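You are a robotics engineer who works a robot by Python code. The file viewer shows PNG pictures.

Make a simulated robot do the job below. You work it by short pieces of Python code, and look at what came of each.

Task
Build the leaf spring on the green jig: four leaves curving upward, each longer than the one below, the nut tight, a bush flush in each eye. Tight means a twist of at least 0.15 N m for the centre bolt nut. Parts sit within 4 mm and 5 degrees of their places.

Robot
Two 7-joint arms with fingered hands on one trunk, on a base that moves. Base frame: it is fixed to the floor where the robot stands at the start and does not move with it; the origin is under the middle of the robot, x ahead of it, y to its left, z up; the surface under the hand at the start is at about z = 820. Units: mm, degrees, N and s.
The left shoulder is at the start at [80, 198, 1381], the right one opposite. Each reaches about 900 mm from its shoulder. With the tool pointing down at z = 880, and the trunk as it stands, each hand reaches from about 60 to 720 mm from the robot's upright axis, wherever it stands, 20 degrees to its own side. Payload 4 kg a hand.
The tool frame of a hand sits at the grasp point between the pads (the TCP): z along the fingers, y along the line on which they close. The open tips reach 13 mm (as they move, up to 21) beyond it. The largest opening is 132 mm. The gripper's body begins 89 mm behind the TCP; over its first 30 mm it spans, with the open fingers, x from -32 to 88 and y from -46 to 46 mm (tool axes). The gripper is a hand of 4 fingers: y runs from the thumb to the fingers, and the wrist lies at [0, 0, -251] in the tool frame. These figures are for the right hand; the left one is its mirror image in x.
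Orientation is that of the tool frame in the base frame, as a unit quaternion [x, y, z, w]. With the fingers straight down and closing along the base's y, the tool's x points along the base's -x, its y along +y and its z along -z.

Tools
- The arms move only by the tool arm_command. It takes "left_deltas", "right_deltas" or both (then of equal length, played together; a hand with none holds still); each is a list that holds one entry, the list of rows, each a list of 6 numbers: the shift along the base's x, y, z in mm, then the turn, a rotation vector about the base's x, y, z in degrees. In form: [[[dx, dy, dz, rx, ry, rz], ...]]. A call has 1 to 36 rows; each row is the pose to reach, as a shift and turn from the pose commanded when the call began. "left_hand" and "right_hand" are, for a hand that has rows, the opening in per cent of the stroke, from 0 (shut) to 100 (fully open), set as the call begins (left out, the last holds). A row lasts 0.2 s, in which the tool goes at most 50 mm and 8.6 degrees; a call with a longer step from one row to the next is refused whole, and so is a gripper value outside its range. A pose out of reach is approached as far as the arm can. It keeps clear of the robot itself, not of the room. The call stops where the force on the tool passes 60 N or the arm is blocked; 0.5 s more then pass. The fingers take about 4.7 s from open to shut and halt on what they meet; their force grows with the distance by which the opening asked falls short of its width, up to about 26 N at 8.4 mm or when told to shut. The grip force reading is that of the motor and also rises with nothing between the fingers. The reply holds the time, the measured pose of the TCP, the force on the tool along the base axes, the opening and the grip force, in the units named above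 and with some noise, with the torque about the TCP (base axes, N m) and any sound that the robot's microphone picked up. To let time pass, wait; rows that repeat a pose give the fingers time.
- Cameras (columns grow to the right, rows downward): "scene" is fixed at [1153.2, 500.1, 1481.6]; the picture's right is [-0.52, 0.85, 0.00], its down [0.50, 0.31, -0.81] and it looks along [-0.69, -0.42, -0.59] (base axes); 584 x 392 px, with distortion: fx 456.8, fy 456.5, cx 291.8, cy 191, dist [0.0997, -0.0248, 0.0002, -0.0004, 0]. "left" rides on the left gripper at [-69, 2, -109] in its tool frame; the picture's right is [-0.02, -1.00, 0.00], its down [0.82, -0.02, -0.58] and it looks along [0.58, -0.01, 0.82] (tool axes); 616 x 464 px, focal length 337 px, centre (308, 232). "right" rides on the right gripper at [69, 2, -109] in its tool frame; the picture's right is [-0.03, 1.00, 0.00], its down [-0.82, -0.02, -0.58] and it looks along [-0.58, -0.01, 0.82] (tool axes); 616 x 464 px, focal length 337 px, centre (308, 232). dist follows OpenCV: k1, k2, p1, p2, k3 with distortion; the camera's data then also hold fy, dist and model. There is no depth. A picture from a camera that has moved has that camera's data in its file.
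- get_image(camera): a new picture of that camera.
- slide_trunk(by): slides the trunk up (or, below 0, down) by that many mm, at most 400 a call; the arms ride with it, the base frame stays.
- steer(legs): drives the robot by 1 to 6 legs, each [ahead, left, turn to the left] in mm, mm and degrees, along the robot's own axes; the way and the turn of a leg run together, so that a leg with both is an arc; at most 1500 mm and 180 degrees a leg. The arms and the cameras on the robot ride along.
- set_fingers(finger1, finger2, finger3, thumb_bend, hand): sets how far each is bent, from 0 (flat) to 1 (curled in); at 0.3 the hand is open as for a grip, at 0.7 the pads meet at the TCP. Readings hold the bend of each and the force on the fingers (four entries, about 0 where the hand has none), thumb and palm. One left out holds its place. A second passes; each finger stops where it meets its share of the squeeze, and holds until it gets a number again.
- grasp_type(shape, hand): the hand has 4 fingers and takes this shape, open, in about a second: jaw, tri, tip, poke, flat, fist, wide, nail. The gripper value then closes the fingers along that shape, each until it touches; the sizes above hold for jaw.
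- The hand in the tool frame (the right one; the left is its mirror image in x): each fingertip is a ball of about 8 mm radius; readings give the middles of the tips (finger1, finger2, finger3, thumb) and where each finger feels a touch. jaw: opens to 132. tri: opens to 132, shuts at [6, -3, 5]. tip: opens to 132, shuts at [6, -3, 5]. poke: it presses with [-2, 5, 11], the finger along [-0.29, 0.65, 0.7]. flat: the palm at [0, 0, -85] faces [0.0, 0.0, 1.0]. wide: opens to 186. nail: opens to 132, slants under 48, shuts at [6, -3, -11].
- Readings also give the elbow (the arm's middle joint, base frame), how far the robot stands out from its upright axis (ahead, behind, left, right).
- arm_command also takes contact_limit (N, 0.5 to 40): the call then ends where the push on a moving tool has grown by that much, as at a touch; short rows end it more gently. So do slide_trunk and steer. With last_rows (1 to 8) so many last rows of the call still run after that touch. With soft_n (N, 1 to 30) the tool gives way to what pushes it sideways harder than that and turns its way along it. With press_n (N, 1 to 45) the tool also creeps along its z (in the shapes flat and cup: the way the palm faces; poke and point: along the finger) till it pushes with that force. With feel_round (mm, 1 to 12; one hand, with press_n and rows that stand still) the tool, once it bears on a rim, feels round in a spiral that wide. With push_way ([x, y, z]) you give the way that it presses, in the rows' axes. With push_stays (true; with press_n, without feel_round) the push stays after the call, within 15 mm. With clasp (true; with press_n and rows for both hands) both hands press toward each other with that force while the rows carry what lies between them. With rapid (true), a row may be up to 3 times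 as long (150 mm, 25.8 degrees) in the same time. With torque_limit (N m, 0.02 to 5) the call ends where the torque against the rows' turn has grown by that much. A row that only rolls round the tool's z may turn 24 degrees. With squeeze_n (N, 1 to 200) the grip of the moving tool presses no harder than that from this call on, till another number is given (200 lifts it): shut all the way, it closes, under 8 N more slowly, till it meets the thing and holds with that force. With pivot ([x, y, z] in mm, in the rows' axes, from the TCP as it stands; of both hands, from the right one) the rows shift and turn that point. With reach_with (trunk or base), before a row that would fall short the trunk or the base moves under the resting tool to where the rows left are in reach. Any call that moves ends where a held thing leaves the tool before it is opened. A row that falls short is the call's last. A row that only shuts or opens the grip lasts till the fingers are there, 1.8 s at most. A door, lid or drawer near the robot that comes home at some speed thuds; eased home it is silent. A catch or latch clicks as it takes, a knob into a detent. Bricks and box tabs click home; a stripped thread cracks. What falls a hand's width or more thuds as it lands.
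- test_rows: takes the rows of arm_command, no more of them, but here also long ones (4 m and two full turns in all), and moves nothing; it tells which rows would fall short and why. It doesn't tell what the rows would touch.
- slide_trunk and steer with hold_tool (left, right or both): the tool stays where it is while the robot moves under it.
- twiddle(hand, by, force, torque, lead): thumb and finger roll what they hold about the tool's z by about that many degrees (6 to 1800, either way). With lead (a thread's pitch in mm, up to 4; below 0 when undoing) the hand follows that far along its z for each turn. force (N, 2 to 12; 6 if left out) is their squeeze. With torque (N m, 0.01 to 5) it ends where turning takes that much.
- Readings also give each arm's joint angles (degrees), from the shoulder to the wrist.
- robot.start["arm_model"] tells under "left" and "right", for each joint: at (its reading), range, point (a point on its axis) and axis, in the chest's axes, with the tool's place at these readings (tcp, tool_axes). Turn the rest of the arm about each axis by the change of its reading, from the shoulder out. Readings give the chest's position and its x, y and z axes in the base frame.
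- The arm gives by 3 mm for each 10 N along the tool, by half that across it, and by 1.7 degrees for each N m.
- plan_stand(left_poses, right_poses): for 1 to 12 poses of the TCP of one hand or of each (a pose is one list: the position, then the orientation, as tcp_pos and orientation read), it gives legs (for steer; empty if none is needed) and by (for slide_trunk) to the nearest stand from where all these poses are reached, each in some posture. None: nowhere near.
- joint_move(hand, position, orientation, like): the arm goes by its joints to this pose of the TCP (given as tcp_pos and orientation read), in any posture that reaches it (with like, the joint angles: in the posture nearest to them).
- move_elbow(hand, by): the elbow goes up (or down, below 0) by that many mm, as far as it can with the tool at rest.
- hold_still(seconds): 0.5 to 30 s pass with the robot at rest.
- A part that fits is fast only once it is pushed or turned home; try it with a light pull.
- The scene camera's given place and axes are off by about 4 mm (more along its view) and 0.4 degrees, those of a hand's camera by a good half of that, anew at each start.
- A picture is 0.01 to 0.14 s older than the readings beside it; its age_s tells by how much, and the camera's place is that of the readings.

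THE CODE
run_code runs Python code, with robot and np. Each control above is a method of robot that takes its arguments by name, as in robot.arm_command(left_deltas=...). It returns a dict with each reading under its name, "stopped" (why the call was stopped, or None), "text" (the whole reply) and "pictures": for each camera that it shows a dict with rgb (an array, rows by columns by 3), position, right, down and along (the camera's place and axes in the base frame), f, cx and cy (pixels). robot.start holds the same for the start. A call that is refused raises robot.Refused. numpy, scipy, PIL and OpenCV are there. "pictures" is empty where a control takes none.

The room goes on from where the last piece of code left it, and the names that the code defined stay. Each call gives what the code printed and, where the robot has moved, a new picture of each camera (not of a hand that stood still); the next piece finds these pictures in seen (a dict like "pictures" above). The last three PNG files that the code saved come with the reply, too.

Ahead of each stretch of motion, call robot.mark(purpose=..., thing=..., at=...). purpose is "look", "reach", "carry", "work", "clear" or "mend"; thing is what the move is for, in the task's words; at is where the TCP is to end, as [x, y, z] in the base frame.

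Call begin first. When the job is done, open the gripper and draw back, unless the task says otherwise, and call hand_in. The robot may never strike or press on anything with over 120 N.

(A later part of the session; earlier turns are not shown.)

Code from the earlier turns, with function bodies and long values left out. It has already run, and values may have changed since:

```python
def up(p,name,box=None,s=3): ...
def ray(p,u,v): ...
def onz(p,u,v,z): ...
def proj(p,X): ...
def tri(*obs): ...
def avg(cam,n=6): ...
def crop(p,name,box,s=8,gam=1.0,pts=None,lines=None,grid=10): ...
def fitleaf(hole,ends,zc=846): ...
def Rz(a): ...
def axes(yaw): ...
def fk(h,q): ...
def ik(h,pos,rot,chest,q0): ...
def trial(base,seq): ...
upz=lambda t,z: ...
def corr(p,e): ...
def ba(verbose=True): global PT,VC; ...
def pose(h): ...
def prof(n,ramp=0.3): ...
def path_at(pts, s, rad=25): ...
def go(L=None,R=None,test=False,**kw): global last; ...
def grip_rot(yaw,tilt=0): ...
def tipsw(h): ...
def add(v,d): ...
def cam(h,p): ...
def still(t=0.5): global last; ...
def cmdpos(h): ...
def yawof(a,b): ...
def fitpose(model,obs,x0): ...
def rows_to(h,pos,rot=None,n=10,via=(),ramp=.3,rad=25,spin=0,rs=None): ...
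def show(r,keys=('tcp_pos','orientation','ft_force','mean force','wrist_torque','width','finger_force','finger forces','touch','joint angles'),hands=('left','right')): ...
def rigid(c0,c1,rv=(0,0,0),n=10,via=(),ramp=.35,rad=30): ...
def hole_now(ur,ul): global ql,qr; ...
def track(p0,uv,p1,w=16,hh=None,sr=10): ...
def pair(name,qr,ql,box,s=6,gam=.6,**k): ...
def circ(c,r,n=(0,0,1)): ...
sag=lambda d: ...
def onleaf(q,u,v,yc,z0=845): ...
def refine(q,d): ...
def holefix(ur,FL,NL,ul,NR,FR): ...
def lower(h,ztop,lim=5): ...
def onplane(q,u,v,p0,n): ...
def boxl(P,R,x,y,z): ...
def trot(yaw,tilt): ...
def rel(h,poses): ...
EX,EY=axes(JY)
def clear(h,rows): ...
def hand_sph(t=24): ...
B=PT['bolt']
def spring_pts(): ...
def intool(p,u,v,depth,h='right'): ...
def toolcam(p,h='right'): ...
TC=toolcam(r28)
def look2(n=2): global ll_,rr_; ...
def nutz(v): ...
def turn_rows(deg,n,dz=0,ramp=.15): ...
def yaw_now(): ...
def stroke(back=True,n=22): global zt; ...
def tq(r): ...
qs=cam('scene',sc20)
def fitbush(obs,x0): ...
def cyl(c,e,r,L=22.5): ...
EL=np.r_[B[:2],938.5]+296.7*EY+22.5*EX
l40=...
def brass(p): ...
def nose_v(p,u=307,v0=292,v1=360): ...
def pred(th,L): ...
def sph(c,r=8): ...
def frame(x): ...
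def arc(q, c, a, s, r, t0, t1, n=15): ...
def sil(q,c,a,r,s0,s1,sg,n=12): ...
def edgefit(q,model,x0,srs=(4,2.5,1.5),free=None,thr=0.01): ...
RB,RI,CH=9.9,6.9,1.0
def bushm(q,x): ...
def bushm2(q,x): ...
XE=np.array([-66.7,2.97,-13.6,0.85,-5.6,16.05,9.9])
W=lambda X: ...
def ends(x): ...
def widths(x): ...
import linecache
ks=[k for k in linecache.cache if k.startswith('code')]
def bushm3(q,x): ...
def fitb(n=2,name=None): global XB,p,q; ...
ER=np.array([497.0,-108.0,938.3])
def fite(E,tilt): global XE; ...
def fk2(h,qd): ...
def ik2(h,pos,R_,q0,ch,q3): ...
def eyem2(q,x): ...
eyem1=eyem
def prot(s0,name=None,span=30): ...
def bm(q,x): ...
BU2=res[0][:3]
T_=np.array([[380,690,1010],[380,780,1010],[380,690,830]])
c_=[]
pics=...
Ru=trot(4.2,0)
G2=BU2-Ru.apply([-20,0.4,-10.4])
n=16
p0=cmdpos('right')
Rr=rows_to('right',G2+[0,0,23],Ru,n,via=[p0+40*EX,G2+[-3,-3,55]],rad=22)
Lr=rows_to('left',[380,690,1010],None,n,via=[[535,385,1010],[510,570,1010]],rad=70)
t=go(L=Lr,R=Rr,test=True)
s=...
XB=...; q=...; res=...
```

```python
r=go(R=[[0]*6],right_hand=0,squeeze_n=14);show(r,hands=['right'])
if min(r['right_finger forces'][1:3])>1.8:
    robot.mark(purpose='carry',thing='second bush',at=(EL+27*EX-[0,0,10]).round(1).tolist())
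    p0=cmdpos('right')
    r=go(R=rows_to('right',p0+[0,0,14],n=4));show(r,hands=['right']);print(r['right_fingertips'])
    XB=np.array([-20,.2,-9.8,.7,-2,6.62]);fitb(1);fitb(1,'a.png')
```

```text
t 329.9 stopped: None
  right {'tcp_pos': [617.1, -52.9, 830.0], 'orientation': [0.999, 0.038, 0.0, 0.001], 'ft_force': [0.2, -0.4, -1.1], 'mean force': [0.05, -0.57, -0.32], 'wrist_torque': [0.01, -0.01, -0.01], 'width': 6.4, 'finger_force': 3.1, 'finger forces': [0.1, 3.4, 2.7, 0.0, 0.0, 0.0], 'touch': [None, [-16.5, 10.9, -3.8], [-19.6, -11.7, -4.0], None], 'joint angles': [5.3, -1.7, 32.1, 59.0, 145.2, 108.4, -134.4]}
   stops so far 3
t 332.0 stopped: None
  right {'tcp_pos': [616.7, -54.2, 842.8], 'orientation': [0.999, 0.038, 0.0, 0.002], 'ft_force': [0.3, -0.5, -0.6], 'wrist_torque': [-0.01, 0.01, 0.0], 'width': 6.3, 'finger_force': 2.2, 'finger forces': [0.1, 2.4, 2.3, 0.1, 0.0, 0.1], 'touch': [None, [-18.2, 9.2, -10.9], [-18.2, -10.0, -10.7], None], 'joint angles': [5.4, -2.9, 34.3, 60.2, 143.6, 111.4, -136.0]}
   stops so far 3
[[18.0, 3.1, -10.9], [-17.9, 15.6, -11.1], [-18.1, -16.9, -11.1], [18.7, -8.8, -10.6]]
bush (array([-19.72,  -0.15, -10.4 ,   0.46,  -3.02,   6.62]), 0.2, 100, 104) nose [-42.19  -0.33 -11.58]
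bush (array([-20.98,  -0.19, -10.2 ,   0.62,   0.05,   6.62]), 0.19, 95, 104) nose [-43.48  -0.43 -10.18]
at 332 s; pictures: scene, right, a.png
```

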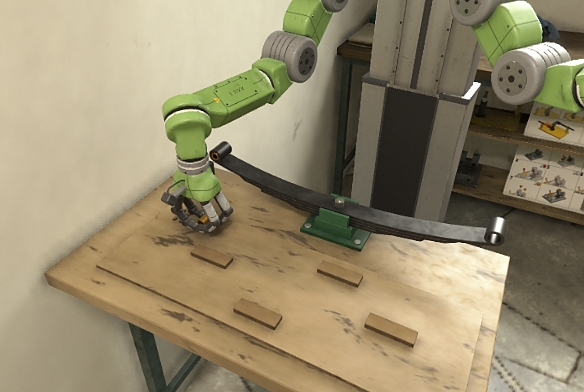

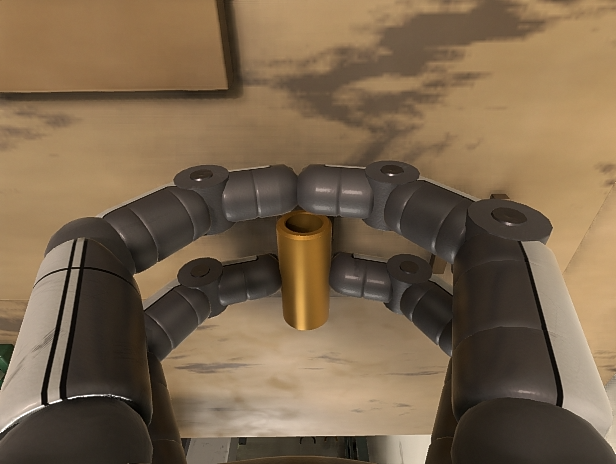

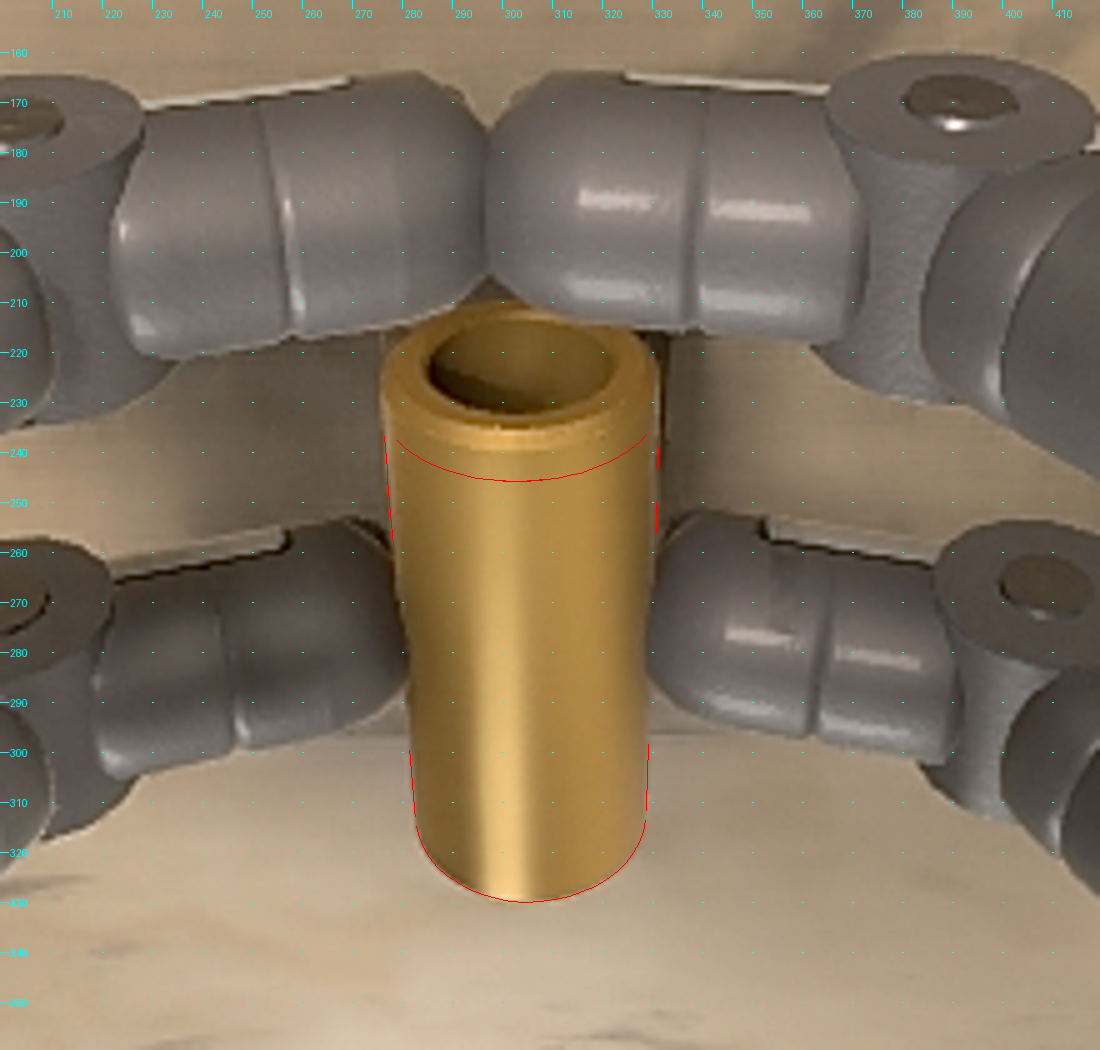

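```python
XB=np.array([-19.9,-.15,-10.2,.5,-3,6.62])
def bushm2(q,x):
    c,a=frame(x)
    o=[arc(q,c,a,-22.5+CH,RB,-80,80,24),arc(q,c,a,22.5,x[5],-120,120,30),arc(q,c,a,22.5-CH,RB,-50,50,12)]
    for sg in(1,-1): o+=[sil(q,c,a,RB,-21,-13,sg),sil(q,c,a,RB,8,19,sg)]
    return o
RT=trot(4.8,-2);c,a=frame(XB);NS=c-22.5*a
tg=EL+21*EX-RT.apply(NS);p0=cmdpos('right');print(p0,tg)
R=rows_to('right',tg,RT,n=24,via=[p0+[-4,12,50],tg+32*EX-45*EY],rad=45,ramp=.3)
t=go(R=R,test=True);print(t[:300],clear('right',R),np.linalg.norm(np.diff(R[:,:3],axis=0),axis=1).max())
if t.startswith('every'):
    r=go(R=R);show(r);print(r['chest position'])
    fitb(5);eyem=eyem1
    off,gap=fite(EL,-1.8)
    crop(q,'a.png',(240,200,390,455),4.5,gam=.6,lines=bushm2(q,XB)+eyem(q,XE))
    pl=avg('left',4);crop(pl,'b.png',(290,320,470,410),7,gam=.7)
```

```text
[615.81 -53.7  843.68] [512.62 488.19 928.61]
every row is in reach
right fingertips at the last pose, as now bent (base frame): [[531.0, 486.0, 940.0], [496.0, 472.0, 939.0], [493.0, 504.0, 939.0], [530.0, 499.0, 940.0]] [76. 77. 80. 88. 91. 89. 88. 87. 86. 85. 84. 83. 82. 80. 79. 76. 74. 71. 63. 55. 48. 43. 39. 38.] 34.87231058288744
t 341.7 stopped: None
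  left {'tcp_pos': [380.0, 689.6, 1008.3], 'orientation': [0.736, -0.677, 0.001, 0.001], 'ft_force': [0.0, -0.3, -0.1], 'wrist_torque': [0.0, 0.01, 0.02], 'width': 54.5, 'finger_force': 0.2, 'finger forces': [0.0, 0.0, 0.0, 0.0, 0.1, 0.0], 'joint angles': [60.0, -26.2, 68.0, 74.1, 67.3, -156.3, -168.1]}
  right {'tcp_pos': [513.5, 488.9, 929.4], 'orientation': [0.999, 0.04, 0.016, 0.0], 'ft_force': [-0.1, -0.1, 0.0], 'wrist_torque': [0.01, -0.03, 0.01], 'width': 6.6, 'finger_force': 3.4, 'finger forces': [0.0, 2.3, 2.4, 0.0, 0.0, 0.1], 'touch': [None, [-18.6, 9.6, -10.8], [-17.8, -9.8, -11.4], None], 'joint angles': [-58.8, 47.0, 8.7, 31.4, 146.0, 103.7, -68.2]}
   stops so far 3
[123.0, 186.2, 1412.2]
bush (array([-20.76,  -0.24,  -9.56,   0.4 ,  -4.01,   6.62]), 0.11, 112, 114) nose [-43.2   -0.4  -11.13]
eye (array([-64.61,   1.43,  -9.8 ,   0.33,  -1.62,  16.05,   9.9 ]), 0.28, 84, 86) [447.94 481.55 936.25]
gap 21.35523956203607 off (tool) [-0.07  1.96  1.94]
at 343 s; pictures: scene, right, a.png, b.png
```

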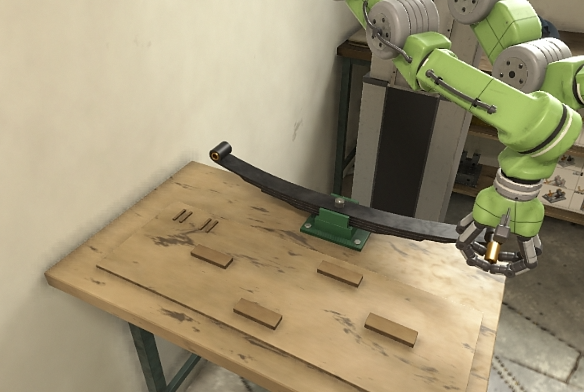

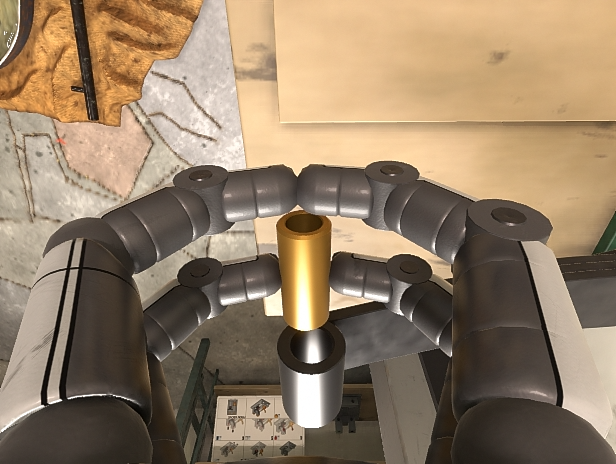

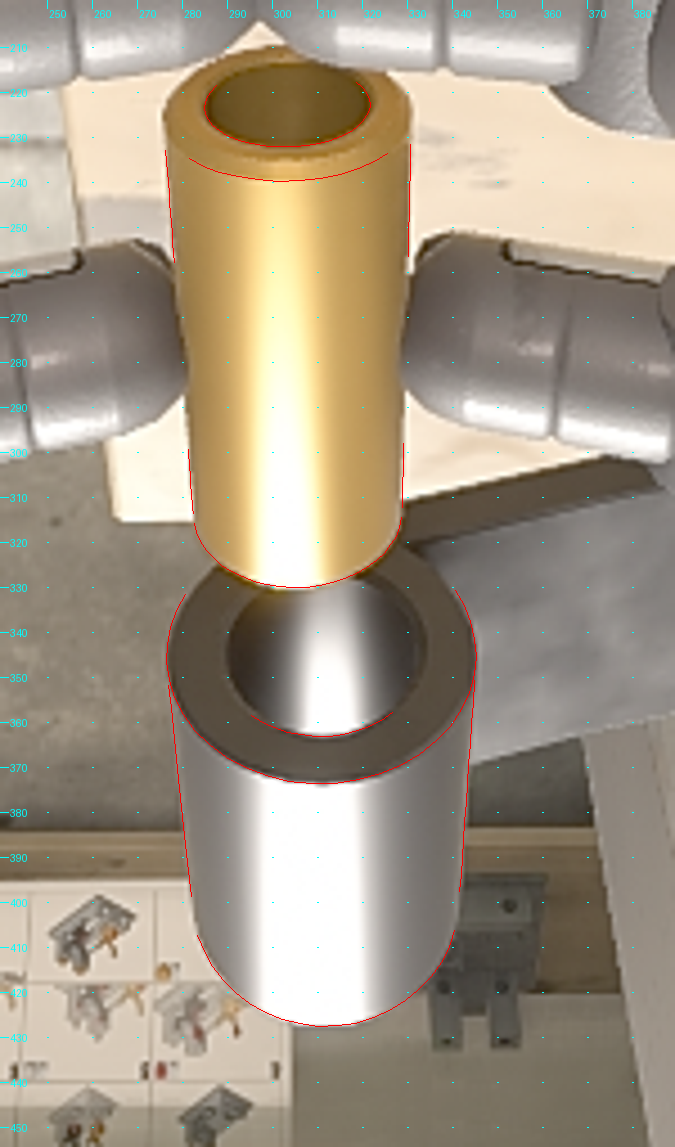

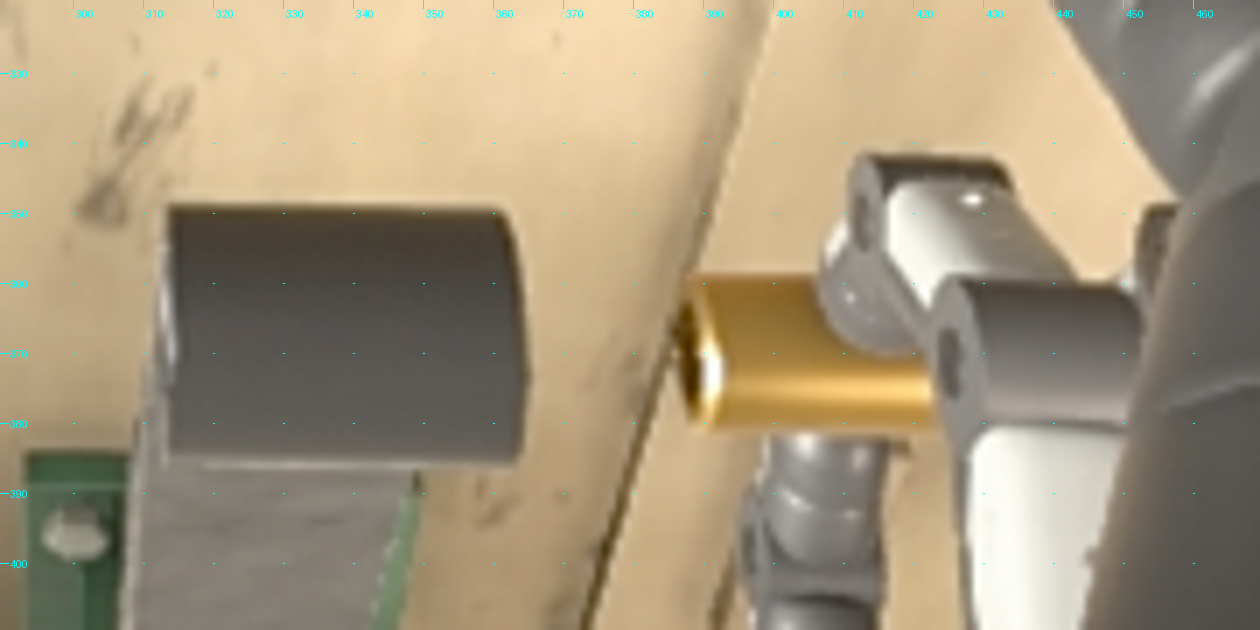

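```python
EL=np.array([448.2,481.5,936.0])
p0=cmdpos('right');tg=p0-16*EX-2.0*EY+[0,0,-2.6]
r=go(R=rows_to('right',tg,None,n=5,ramp=.3));show(r,hands=['right'])
fitb(3);off,gap=fite(EL,-1.8)
crop(q,'a.png',(240,200,390,455),4.5,gam=.6,lines=bushm2(q,XB)+eyem(q,XE))
pl=avg('left',3);crop(pl,'b.png',(290,320,470,410),7,gam=.7)
```

```text
t 347.5 stopped: None
  right {'tcp_pos': [497.9, 485.7, 926.0], 'orientation': [0.999, 0.04, 0.015, 0.0], 'ft_force': [1.2, -0.4, -1.1], 'wrist_torque': [0.01, -0.01, 0.03], 'width': 6.6, 'finger_force': 2.8, 'finger forces': [0.1, 2.3, 2.4, 0.0, 0.0, 0.1], 'touch': [None, [-17.9, 9.1, -10.9], [-18.5, -10.4, -10.5], None], 'joint angles': [-60.1, 41.9, 12.2, 35.2, 144.5, 106.8, -68.5]}
   stops so far 3
bush (array([-20.49,  -0.23,  -9.82,   0.4 ,  -3.81,   6.62]), 0.11, 112, 114) nose [-42.94  -0.39 -11.32]
eye (array([-48.87,  -0.06, -11.69,   0.3 ,  -1.72,  16.05,   9.9 ]), 0.21, 84, 86) [447.64 481.05 936.15]
gap 5.937379498382486 off (tool) [ 0.    0.36 -0.2 ]
at 349 s; pictures: scene, right, a.png, b.png
```

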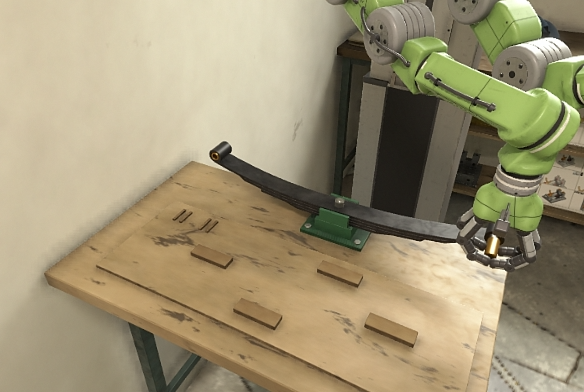

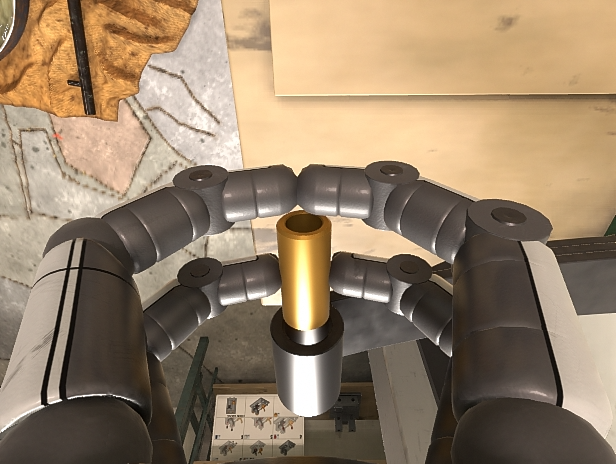

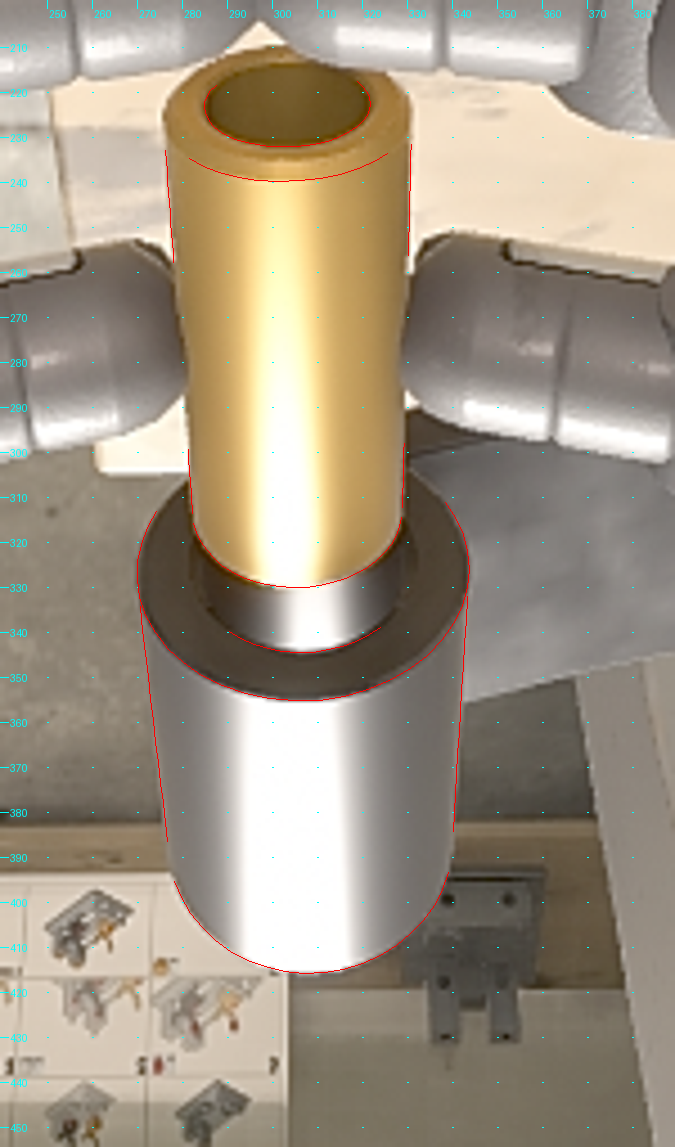

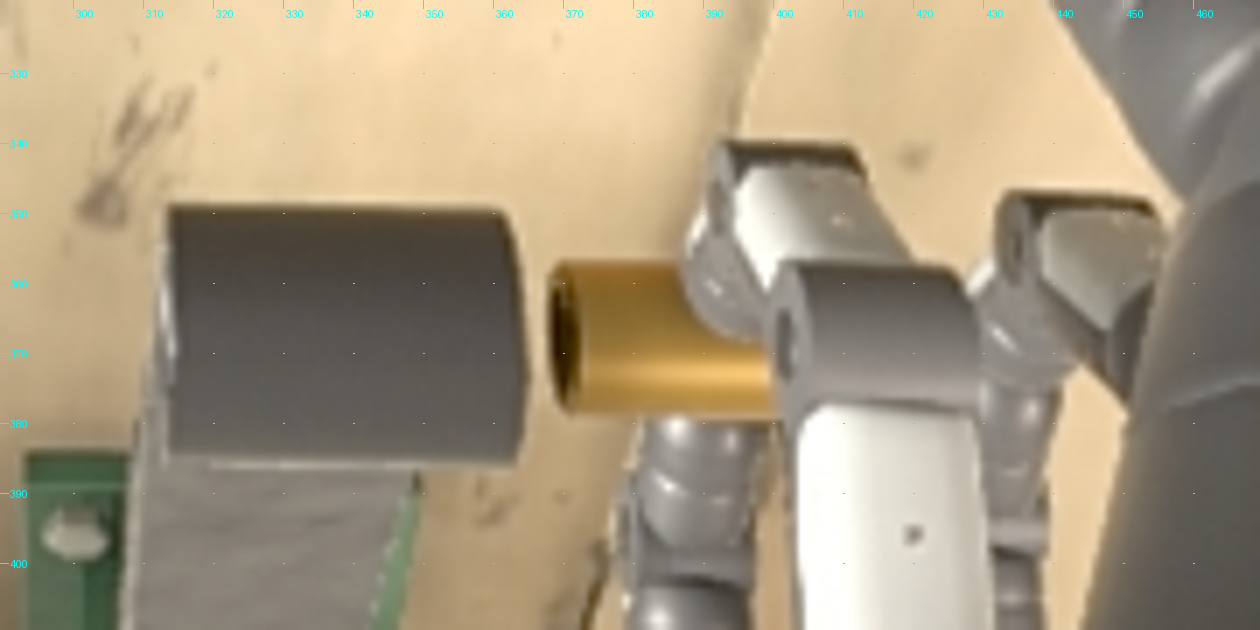

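```python
p0=cmdpos('right');tg=p0-22.3*EX-0.3*EY+[0,0,.4]
r=go(R=rows_to('right',tg,None,n=7,ramp=.3),contact_limit=4);show(r,hands=['right']);print(cmdpos('right'),tg)
p=avg('right',2);q=dict(TC);q['rgb']=p['rgb'];eyem=eyem2
off,gap=fite(EL,-1.8)
crop(q,'a.png',(240,190,390,420),4,gam=.6)
```

```text
t 353.3 stopped: None
  right {'tcp_pos': [475.8, 482.7, 927.3], 'orientation': [0.999, 0.04, 0.016, 0.0], 'ft_force': [0.7, 0.8, -0.4], 'wrist_torque': [-0.01, -0.01, 0.0], 'width': 6.6, 'finger_force': 3.8, 'finger forces': [0.0, 2.7, 3.2, 0.0, 0.0, 0.0], 'touch': [None, [-18.7, 9.1, -10.8], [-19.7, -11.6, -11.1], None], 'joint angles': [-61.9, 36.4, 16.2, 39.5, 142.5, 110.8, -68.7]}
   stops so far 3
[474.51 482.76 926.33] [474.49 482.8  926.33]
eye (array([-27.97,  -0.82, -10.58,  -0.02,  -1.53,  16.05,   9.9 ]), 0.18, 68, 74) [446.25 481.33 936.01]
gap -14.987090947322605 off (tool) [-0.01 -0.43  0.34]
at 354 s; pictures: scene, right, a.png
```

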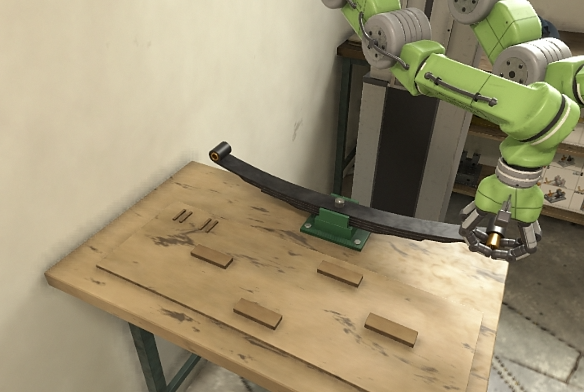

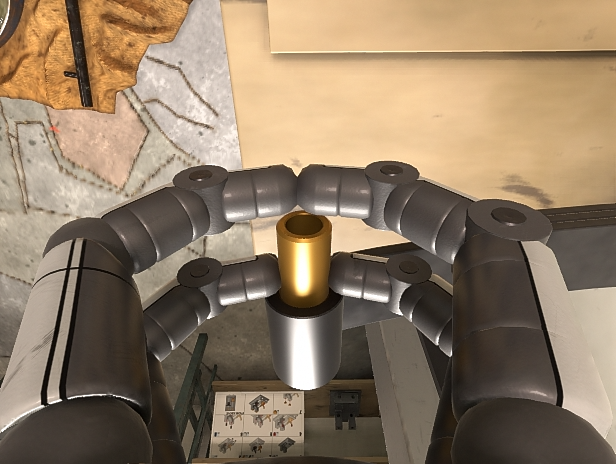

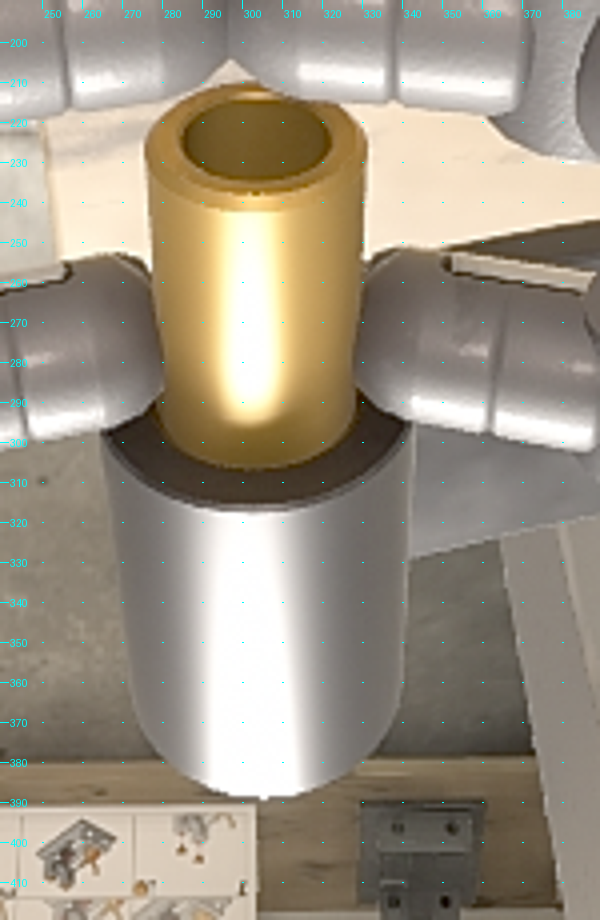

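```python
pin=cmdpos('right');tg=pin+36*EX+1.0*EY+[0,0,-1.5]
robot.mark(purpose='reach',thing='end of the second bush',at=tg.round(1).tolist())
r=go(R=[[0]*6],right_hand=20)
p=avg('right',1);p2=avg('right',1);tr=track(p,(304,220),p2,w=24,hh=12,sr=6);print(tr,r['right_width']);crop(p2,'c.png',(240,190,390,420),3,gam=.6)
if abs(tr[0][1]-220)<0.7 and brass(p2)[235:260,285:295].mean()>.5:
    r=go(R=rows_to('right',tg,None,n=4,ramp=.3))
    r=go(R=[[0]*6],right_hand=0);show(r,hands=['right']);print(r['right_fingertips'])
    p=avg('right',2);q=dict(TC);q['rgb']=p['rgb'];off,gap=fite(EL,-1.8);crop(q,'b.png',(240,230,390,440),3,gam=.6)
    if max(r['right_finger forces'])<.5 and r['right_width']<2:
        p0=cmdpos('right');tg=pin+0.3*EY+[0,0,.3]+0.5*EX
        robot.mark(purpose='work',thing='second bush',at=(tg-2*EX).round(1).tolist())
        r=go(R=rows_to('right',tg,None,n=10,ramp=.3),contact_limit=8);show(r,hands=['right'])
        p=avg('right',4);q=dict(TC);q['rgb']=p['rgb'];off,gap=fite(EL,-1.8);print(prot(2.2));crop(q,'a.png',(260,265,355,335),11,gam=.6)
```

```text
((np.float64(304.00133879168425), np.float64(219.99275933904573)), np.float32(0.99964476)) 26.5
t 361.0 stopped: None
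  right {'tcp_pos': [510.9, 486.4, 926.3], 'orientation': [0.999, 0.04, 0.015, 0.0], 'ft_force': [-0.3, 0.8, 0.7], 'mean force': [-0.06, 0.03, 0.14], 'wrist_torque': [0.01, 0.02, -0.02], 'width': 0.0, 'finger_force': 3.1, 'finger forces': [0.0, 0.1, 0.0, 0.1, 0.0, 0.0], 'joint angles': [-58.9, 46.0, 9.2, 31.9, 146.0, 103.8, -68.1]}
   stops so far 3
[[18.4, 5.1, -10.5], [-17.8, 5.7, -10.0], [-17.8, -5.9, -9.1], [18.3, -7.9, -11.1]]
eye (array([-63.17,  -0.11, -13.15,   0.03,  -1.34,  16.05,   9.9 ]), 0.25, 70, 74) [446.4  481.54 936.32]
gap 20.2675767678418 off (tool) [ 0.03  0.29 -1.36]
t 363.5 stopped: None
  right {'tcp_pos': [475.1, 483.5, 927.1], 'orientation': [0.999, 0.04, 0.015, 0.0], 'ft_force': [1.2, 0.1, -0.3], 'wrist_torque': [-0.01, -0.01, 0.0], 'width': 0.0, 'finger_force': 2.7, 'finger forces': [0.0, 0.0, 0.0, 0.1, 0.0, 0.0], 'joint angles': [-61.8, 36.3, 16.4, 39.4, 142.5, 110.9, -68.8]}
   stops so far 3
eye (array([-29.77,  -1.32,  -9.82,  -0.05,  -1.66,  16.05,   9.9 ]), 0.17, 69, 74) [445.39 482.06 935.61]
gap -13.206078463000416 off (tool) [-0.03 -0.92  1.12]
(array([2.11]), 0.3, 40, 40)
at 363 s; pictures: scene, right, c.png, b.png, a.png
```

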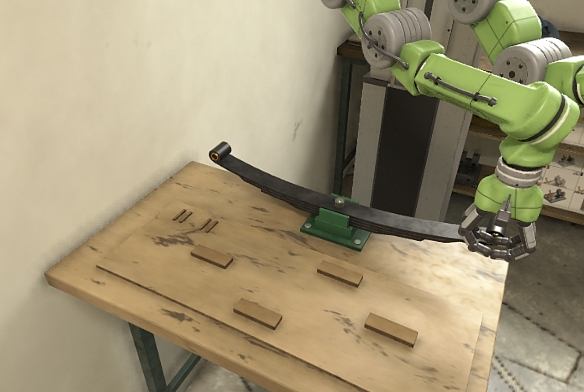

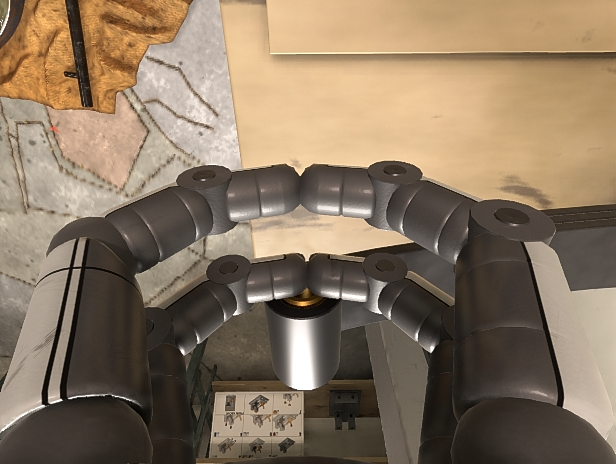

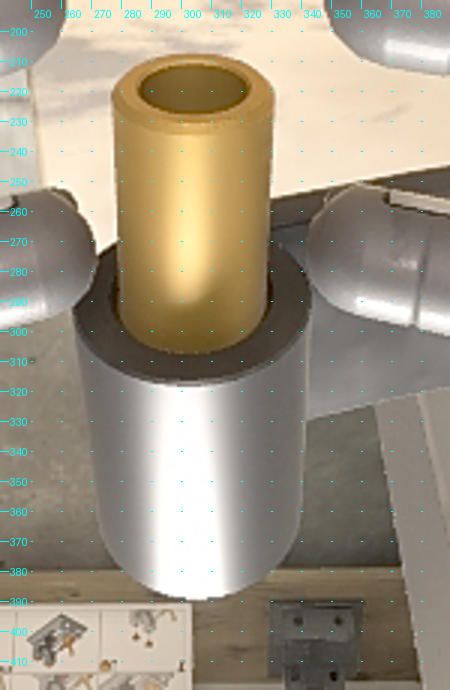

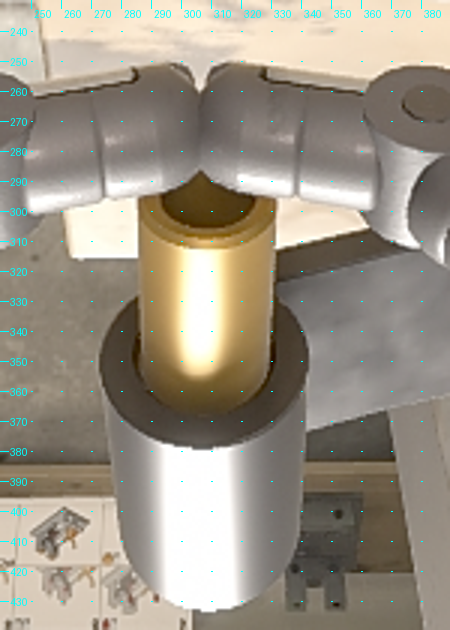

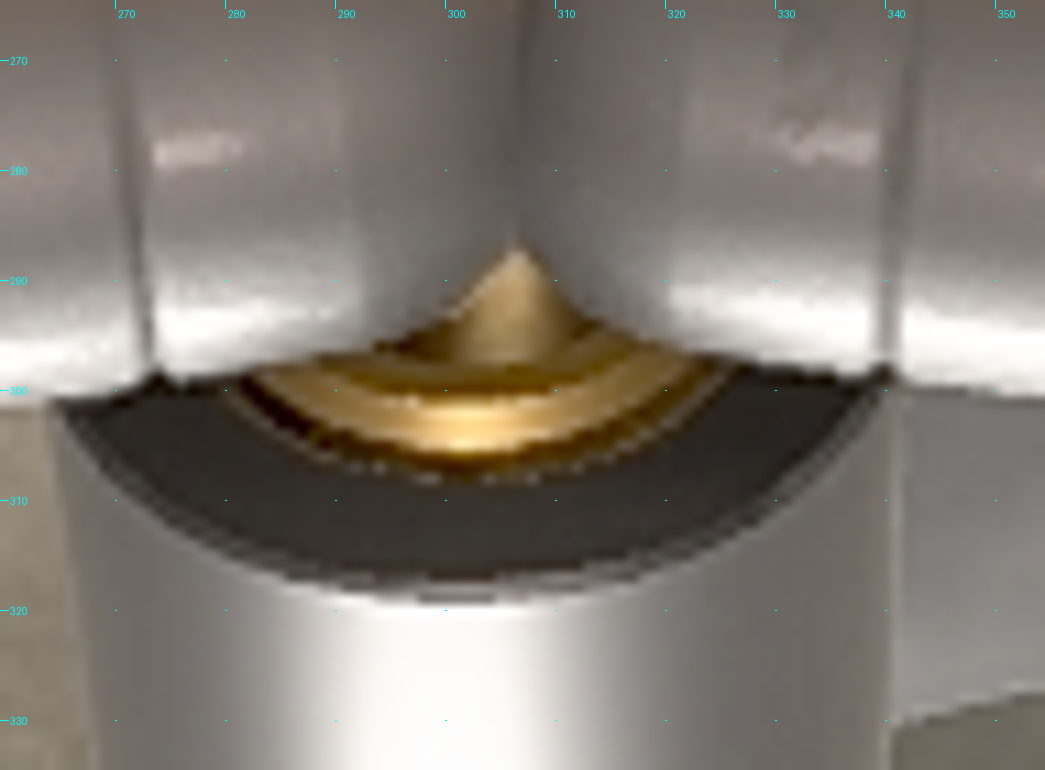

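```python
s_old=s;pl_old=pl
s=avg('scene',8);pl=avg('left',8)
print('right eye',track(s_old,(221,151),s,w=10,hh=11,sr=5))
for uv in[(245,178),(268,188),(295,196),(340,203),(308,228),(358,242),(385,226),(420,232),(450,234)]:
    print(uv,np.round(np.array(track(s_old,uv,s,w=9,hh=9,sr=4)[0])-uv,2), 'per mm',(lambda X:(proj(qs,X+EX)-proj(qs,X))[0].round(2))(onz(qs,*uv,890)),((onz(qs,*uv,890)-B)@EY).round())
print((proj(qs,ER+EX)-proj(qs,ER)))
print('left eye',track(pl_old,(315,355),pl,w=8,hh=10,sr=6),'board',track(pl_old,(300,346),pl,w=7,hh=7,sr=4),track(pl_old,(299,394),pl,w=6,hh=9,sr=4))
crop(pl,'a.png',(270,320,420,464),7,gam=.7);crop(pl_old,'b.png',(270,320,420,464),7,gam=.7)
crop(s,'c.png',(200,130,470,260),5,gam=.6)
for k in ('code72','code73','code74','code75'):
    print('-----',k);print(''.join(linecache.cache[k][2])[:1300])
```

```text
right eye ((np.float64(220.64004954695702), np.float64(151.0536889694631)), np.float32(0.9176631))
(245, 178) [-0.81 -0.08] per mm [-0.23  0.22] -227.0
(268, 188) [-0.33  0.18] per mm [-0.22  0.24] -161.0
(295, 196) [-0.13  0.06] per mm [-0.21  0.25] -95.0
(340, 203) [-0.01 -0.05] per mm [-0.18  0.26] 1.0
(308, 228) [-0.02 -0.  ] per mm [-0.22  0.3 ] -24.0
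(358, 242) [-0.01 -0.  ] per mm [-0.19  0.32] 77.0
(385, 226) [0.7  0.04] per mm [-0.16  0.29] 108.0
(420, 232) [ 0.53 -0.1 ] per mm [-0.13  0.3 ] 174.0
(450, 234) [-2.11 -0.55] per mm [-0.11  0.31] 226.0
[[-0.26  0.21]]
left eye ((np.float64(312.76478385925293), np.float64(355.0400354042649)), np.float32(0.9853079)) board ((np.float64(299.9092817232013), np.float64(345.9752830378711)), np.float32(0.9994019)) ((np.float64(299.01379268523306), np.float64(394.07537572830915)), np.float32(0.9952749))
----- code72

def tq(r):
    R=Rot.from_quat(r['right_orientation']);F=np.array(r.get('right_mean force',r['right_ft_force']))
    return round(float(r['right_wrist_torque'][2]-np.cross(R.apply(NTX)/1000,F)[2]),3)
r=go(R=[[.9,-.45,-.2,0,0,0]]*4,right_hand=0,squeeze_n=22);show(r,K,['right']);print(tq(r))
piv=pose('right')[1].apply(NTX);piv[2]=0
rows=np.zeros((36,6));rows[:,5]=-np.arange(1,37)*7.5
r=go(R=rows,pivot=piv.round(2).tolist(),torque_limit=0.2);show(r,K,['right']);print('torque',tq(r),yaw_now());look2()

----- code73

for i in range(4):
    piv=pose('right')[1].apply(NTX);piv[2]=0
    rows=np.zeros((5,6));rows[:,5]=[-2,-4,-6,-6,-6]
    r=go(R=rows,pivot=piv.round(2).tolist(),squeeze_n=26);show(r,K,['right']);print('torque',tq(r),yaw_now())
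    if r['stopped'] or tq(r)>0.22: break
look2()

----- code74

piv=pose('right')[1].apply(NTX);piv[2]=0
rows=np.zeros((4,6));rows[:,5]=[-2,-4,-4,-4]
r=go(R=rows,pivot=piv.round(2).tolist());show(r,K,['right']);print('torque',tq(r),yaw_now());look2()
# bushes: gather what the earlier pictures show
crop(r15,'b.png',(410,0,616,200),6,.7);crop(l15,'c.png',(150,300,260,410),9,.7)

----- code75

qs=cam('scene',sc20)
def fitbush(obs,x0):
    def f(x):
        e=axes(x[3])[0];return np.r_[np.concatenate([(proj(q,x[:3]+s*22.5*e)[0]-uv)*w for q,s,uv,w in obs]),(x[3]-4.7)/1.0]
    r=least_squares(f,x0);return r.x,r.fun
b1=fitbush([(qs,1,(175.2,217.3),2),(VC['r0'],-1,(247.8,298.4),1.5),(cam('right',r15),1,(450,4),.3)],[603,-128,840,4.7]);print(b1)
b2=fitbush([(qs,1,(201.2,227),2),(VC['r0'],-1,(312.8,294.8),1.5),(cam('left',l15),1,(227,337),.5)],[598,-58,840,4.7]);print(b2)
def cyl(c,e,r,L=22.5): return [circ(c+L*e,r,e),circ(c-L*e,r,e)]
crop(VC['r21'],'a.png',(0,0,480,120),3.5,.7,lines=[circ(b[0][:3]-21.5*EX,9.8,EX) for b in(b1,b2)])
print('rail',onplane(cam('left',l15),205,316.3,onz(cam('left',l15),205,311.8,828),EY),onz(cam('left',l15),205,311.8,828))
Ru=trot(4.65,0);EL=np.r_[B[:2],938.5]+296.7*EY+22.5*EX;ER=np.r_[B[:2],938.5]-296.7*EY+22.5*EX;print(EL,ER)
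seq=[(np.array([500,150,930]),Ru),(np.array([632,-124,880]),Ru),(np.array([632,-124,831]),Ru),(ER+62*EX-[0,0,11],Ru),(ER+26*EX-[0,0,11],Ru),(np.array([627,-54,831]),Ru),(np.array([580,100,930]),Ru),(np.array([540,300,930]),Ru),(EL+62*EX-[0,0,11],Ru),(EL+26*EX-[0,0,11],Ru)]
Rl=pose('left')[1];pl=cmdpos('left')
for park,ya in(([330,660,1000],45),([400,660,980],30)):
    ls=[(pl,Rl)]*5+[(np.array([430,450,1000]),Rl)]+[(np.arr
at 363 s; pictures: a.png, b.png, c.png
```

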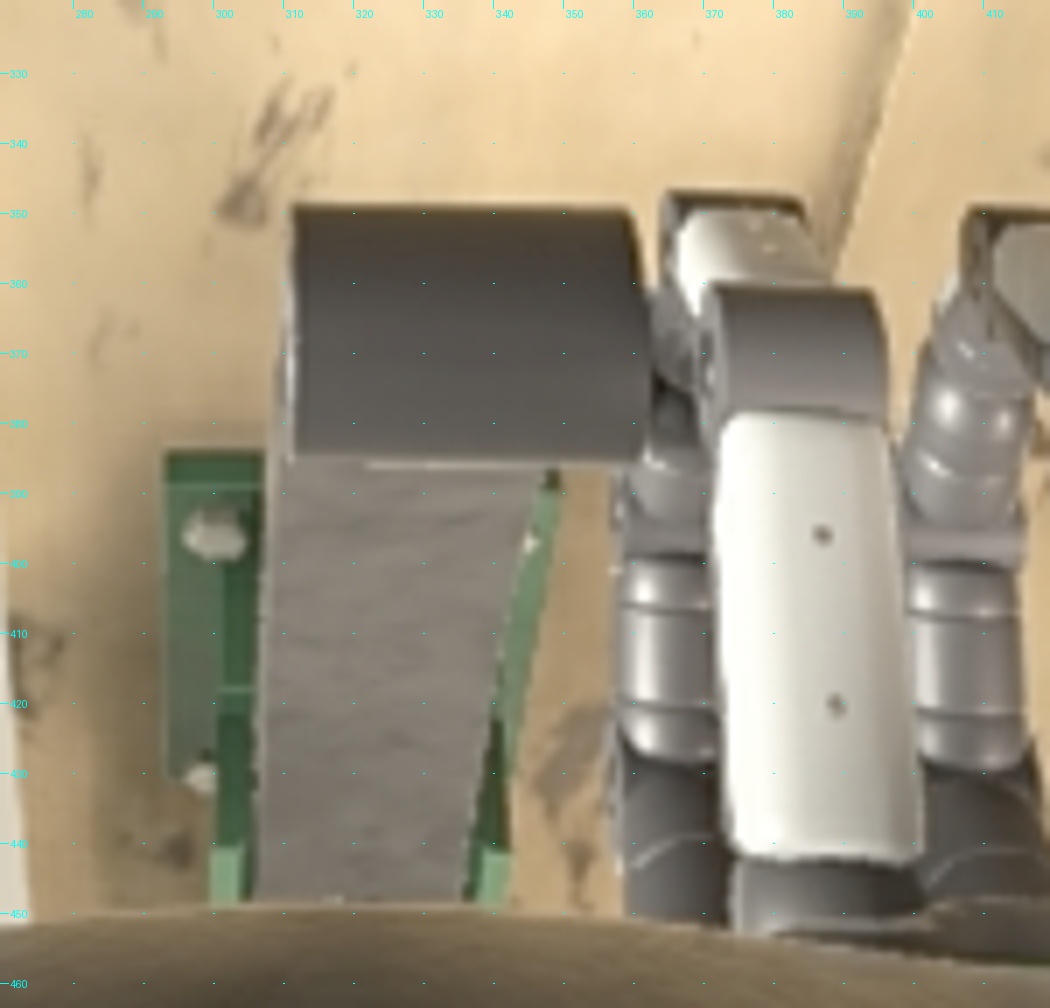

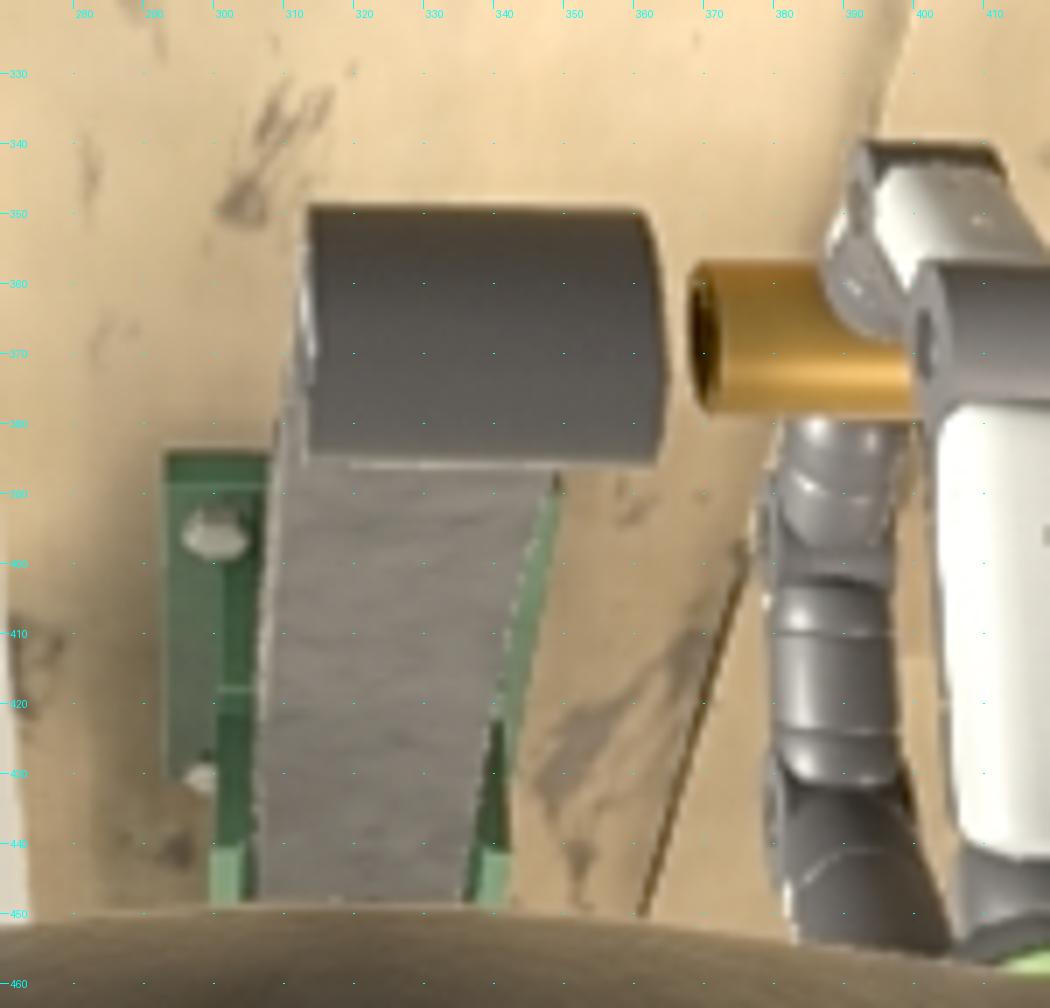

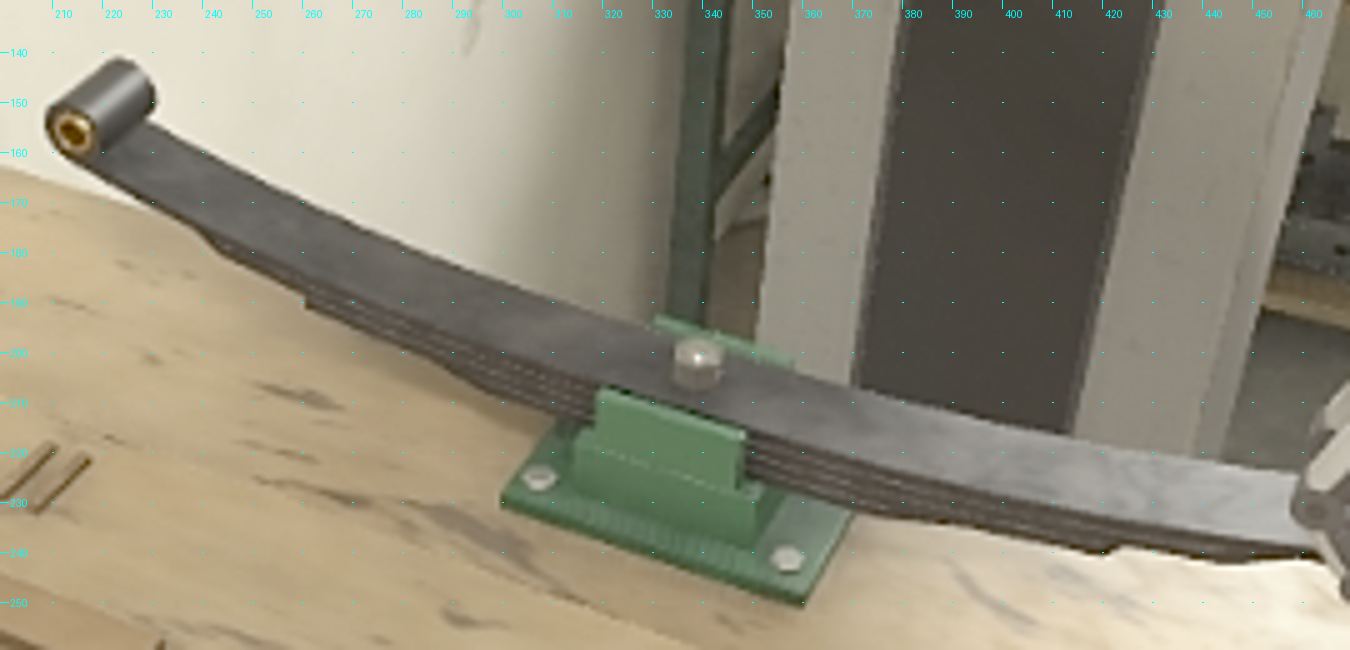

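```python
ql=cam('left',l40)
crop(ql,'a.png',(230,200,400,464),4.5,gam=.6)
print([k for k,v in pics.items()])
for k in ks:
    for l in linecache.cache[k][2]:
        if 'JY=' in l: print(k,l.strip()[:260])
```

```text
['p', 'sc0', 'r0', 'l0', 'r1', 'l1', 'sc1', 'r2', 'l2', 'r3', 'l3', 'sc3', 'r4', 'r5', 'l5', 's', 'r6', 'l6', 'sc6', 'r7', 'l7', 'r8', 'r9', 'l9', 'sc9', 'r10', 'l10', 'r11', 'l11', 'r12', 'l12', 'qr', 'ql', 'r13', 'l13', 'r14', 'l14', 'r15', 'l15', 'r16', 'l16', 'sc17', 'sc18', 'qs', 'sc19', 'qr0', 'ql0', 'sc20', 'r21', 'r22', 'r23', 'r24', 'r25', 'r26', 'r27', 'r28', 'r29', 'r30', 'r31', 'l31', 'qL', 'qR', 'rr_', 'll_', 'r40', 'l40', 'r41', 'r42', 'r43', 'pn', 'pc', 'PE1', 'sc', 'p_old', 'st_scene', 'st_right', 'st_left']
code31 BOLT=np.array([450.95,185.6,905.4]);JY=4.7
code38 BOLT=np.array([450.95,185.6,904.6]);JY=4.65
at 363 s; pictures: a.png
```

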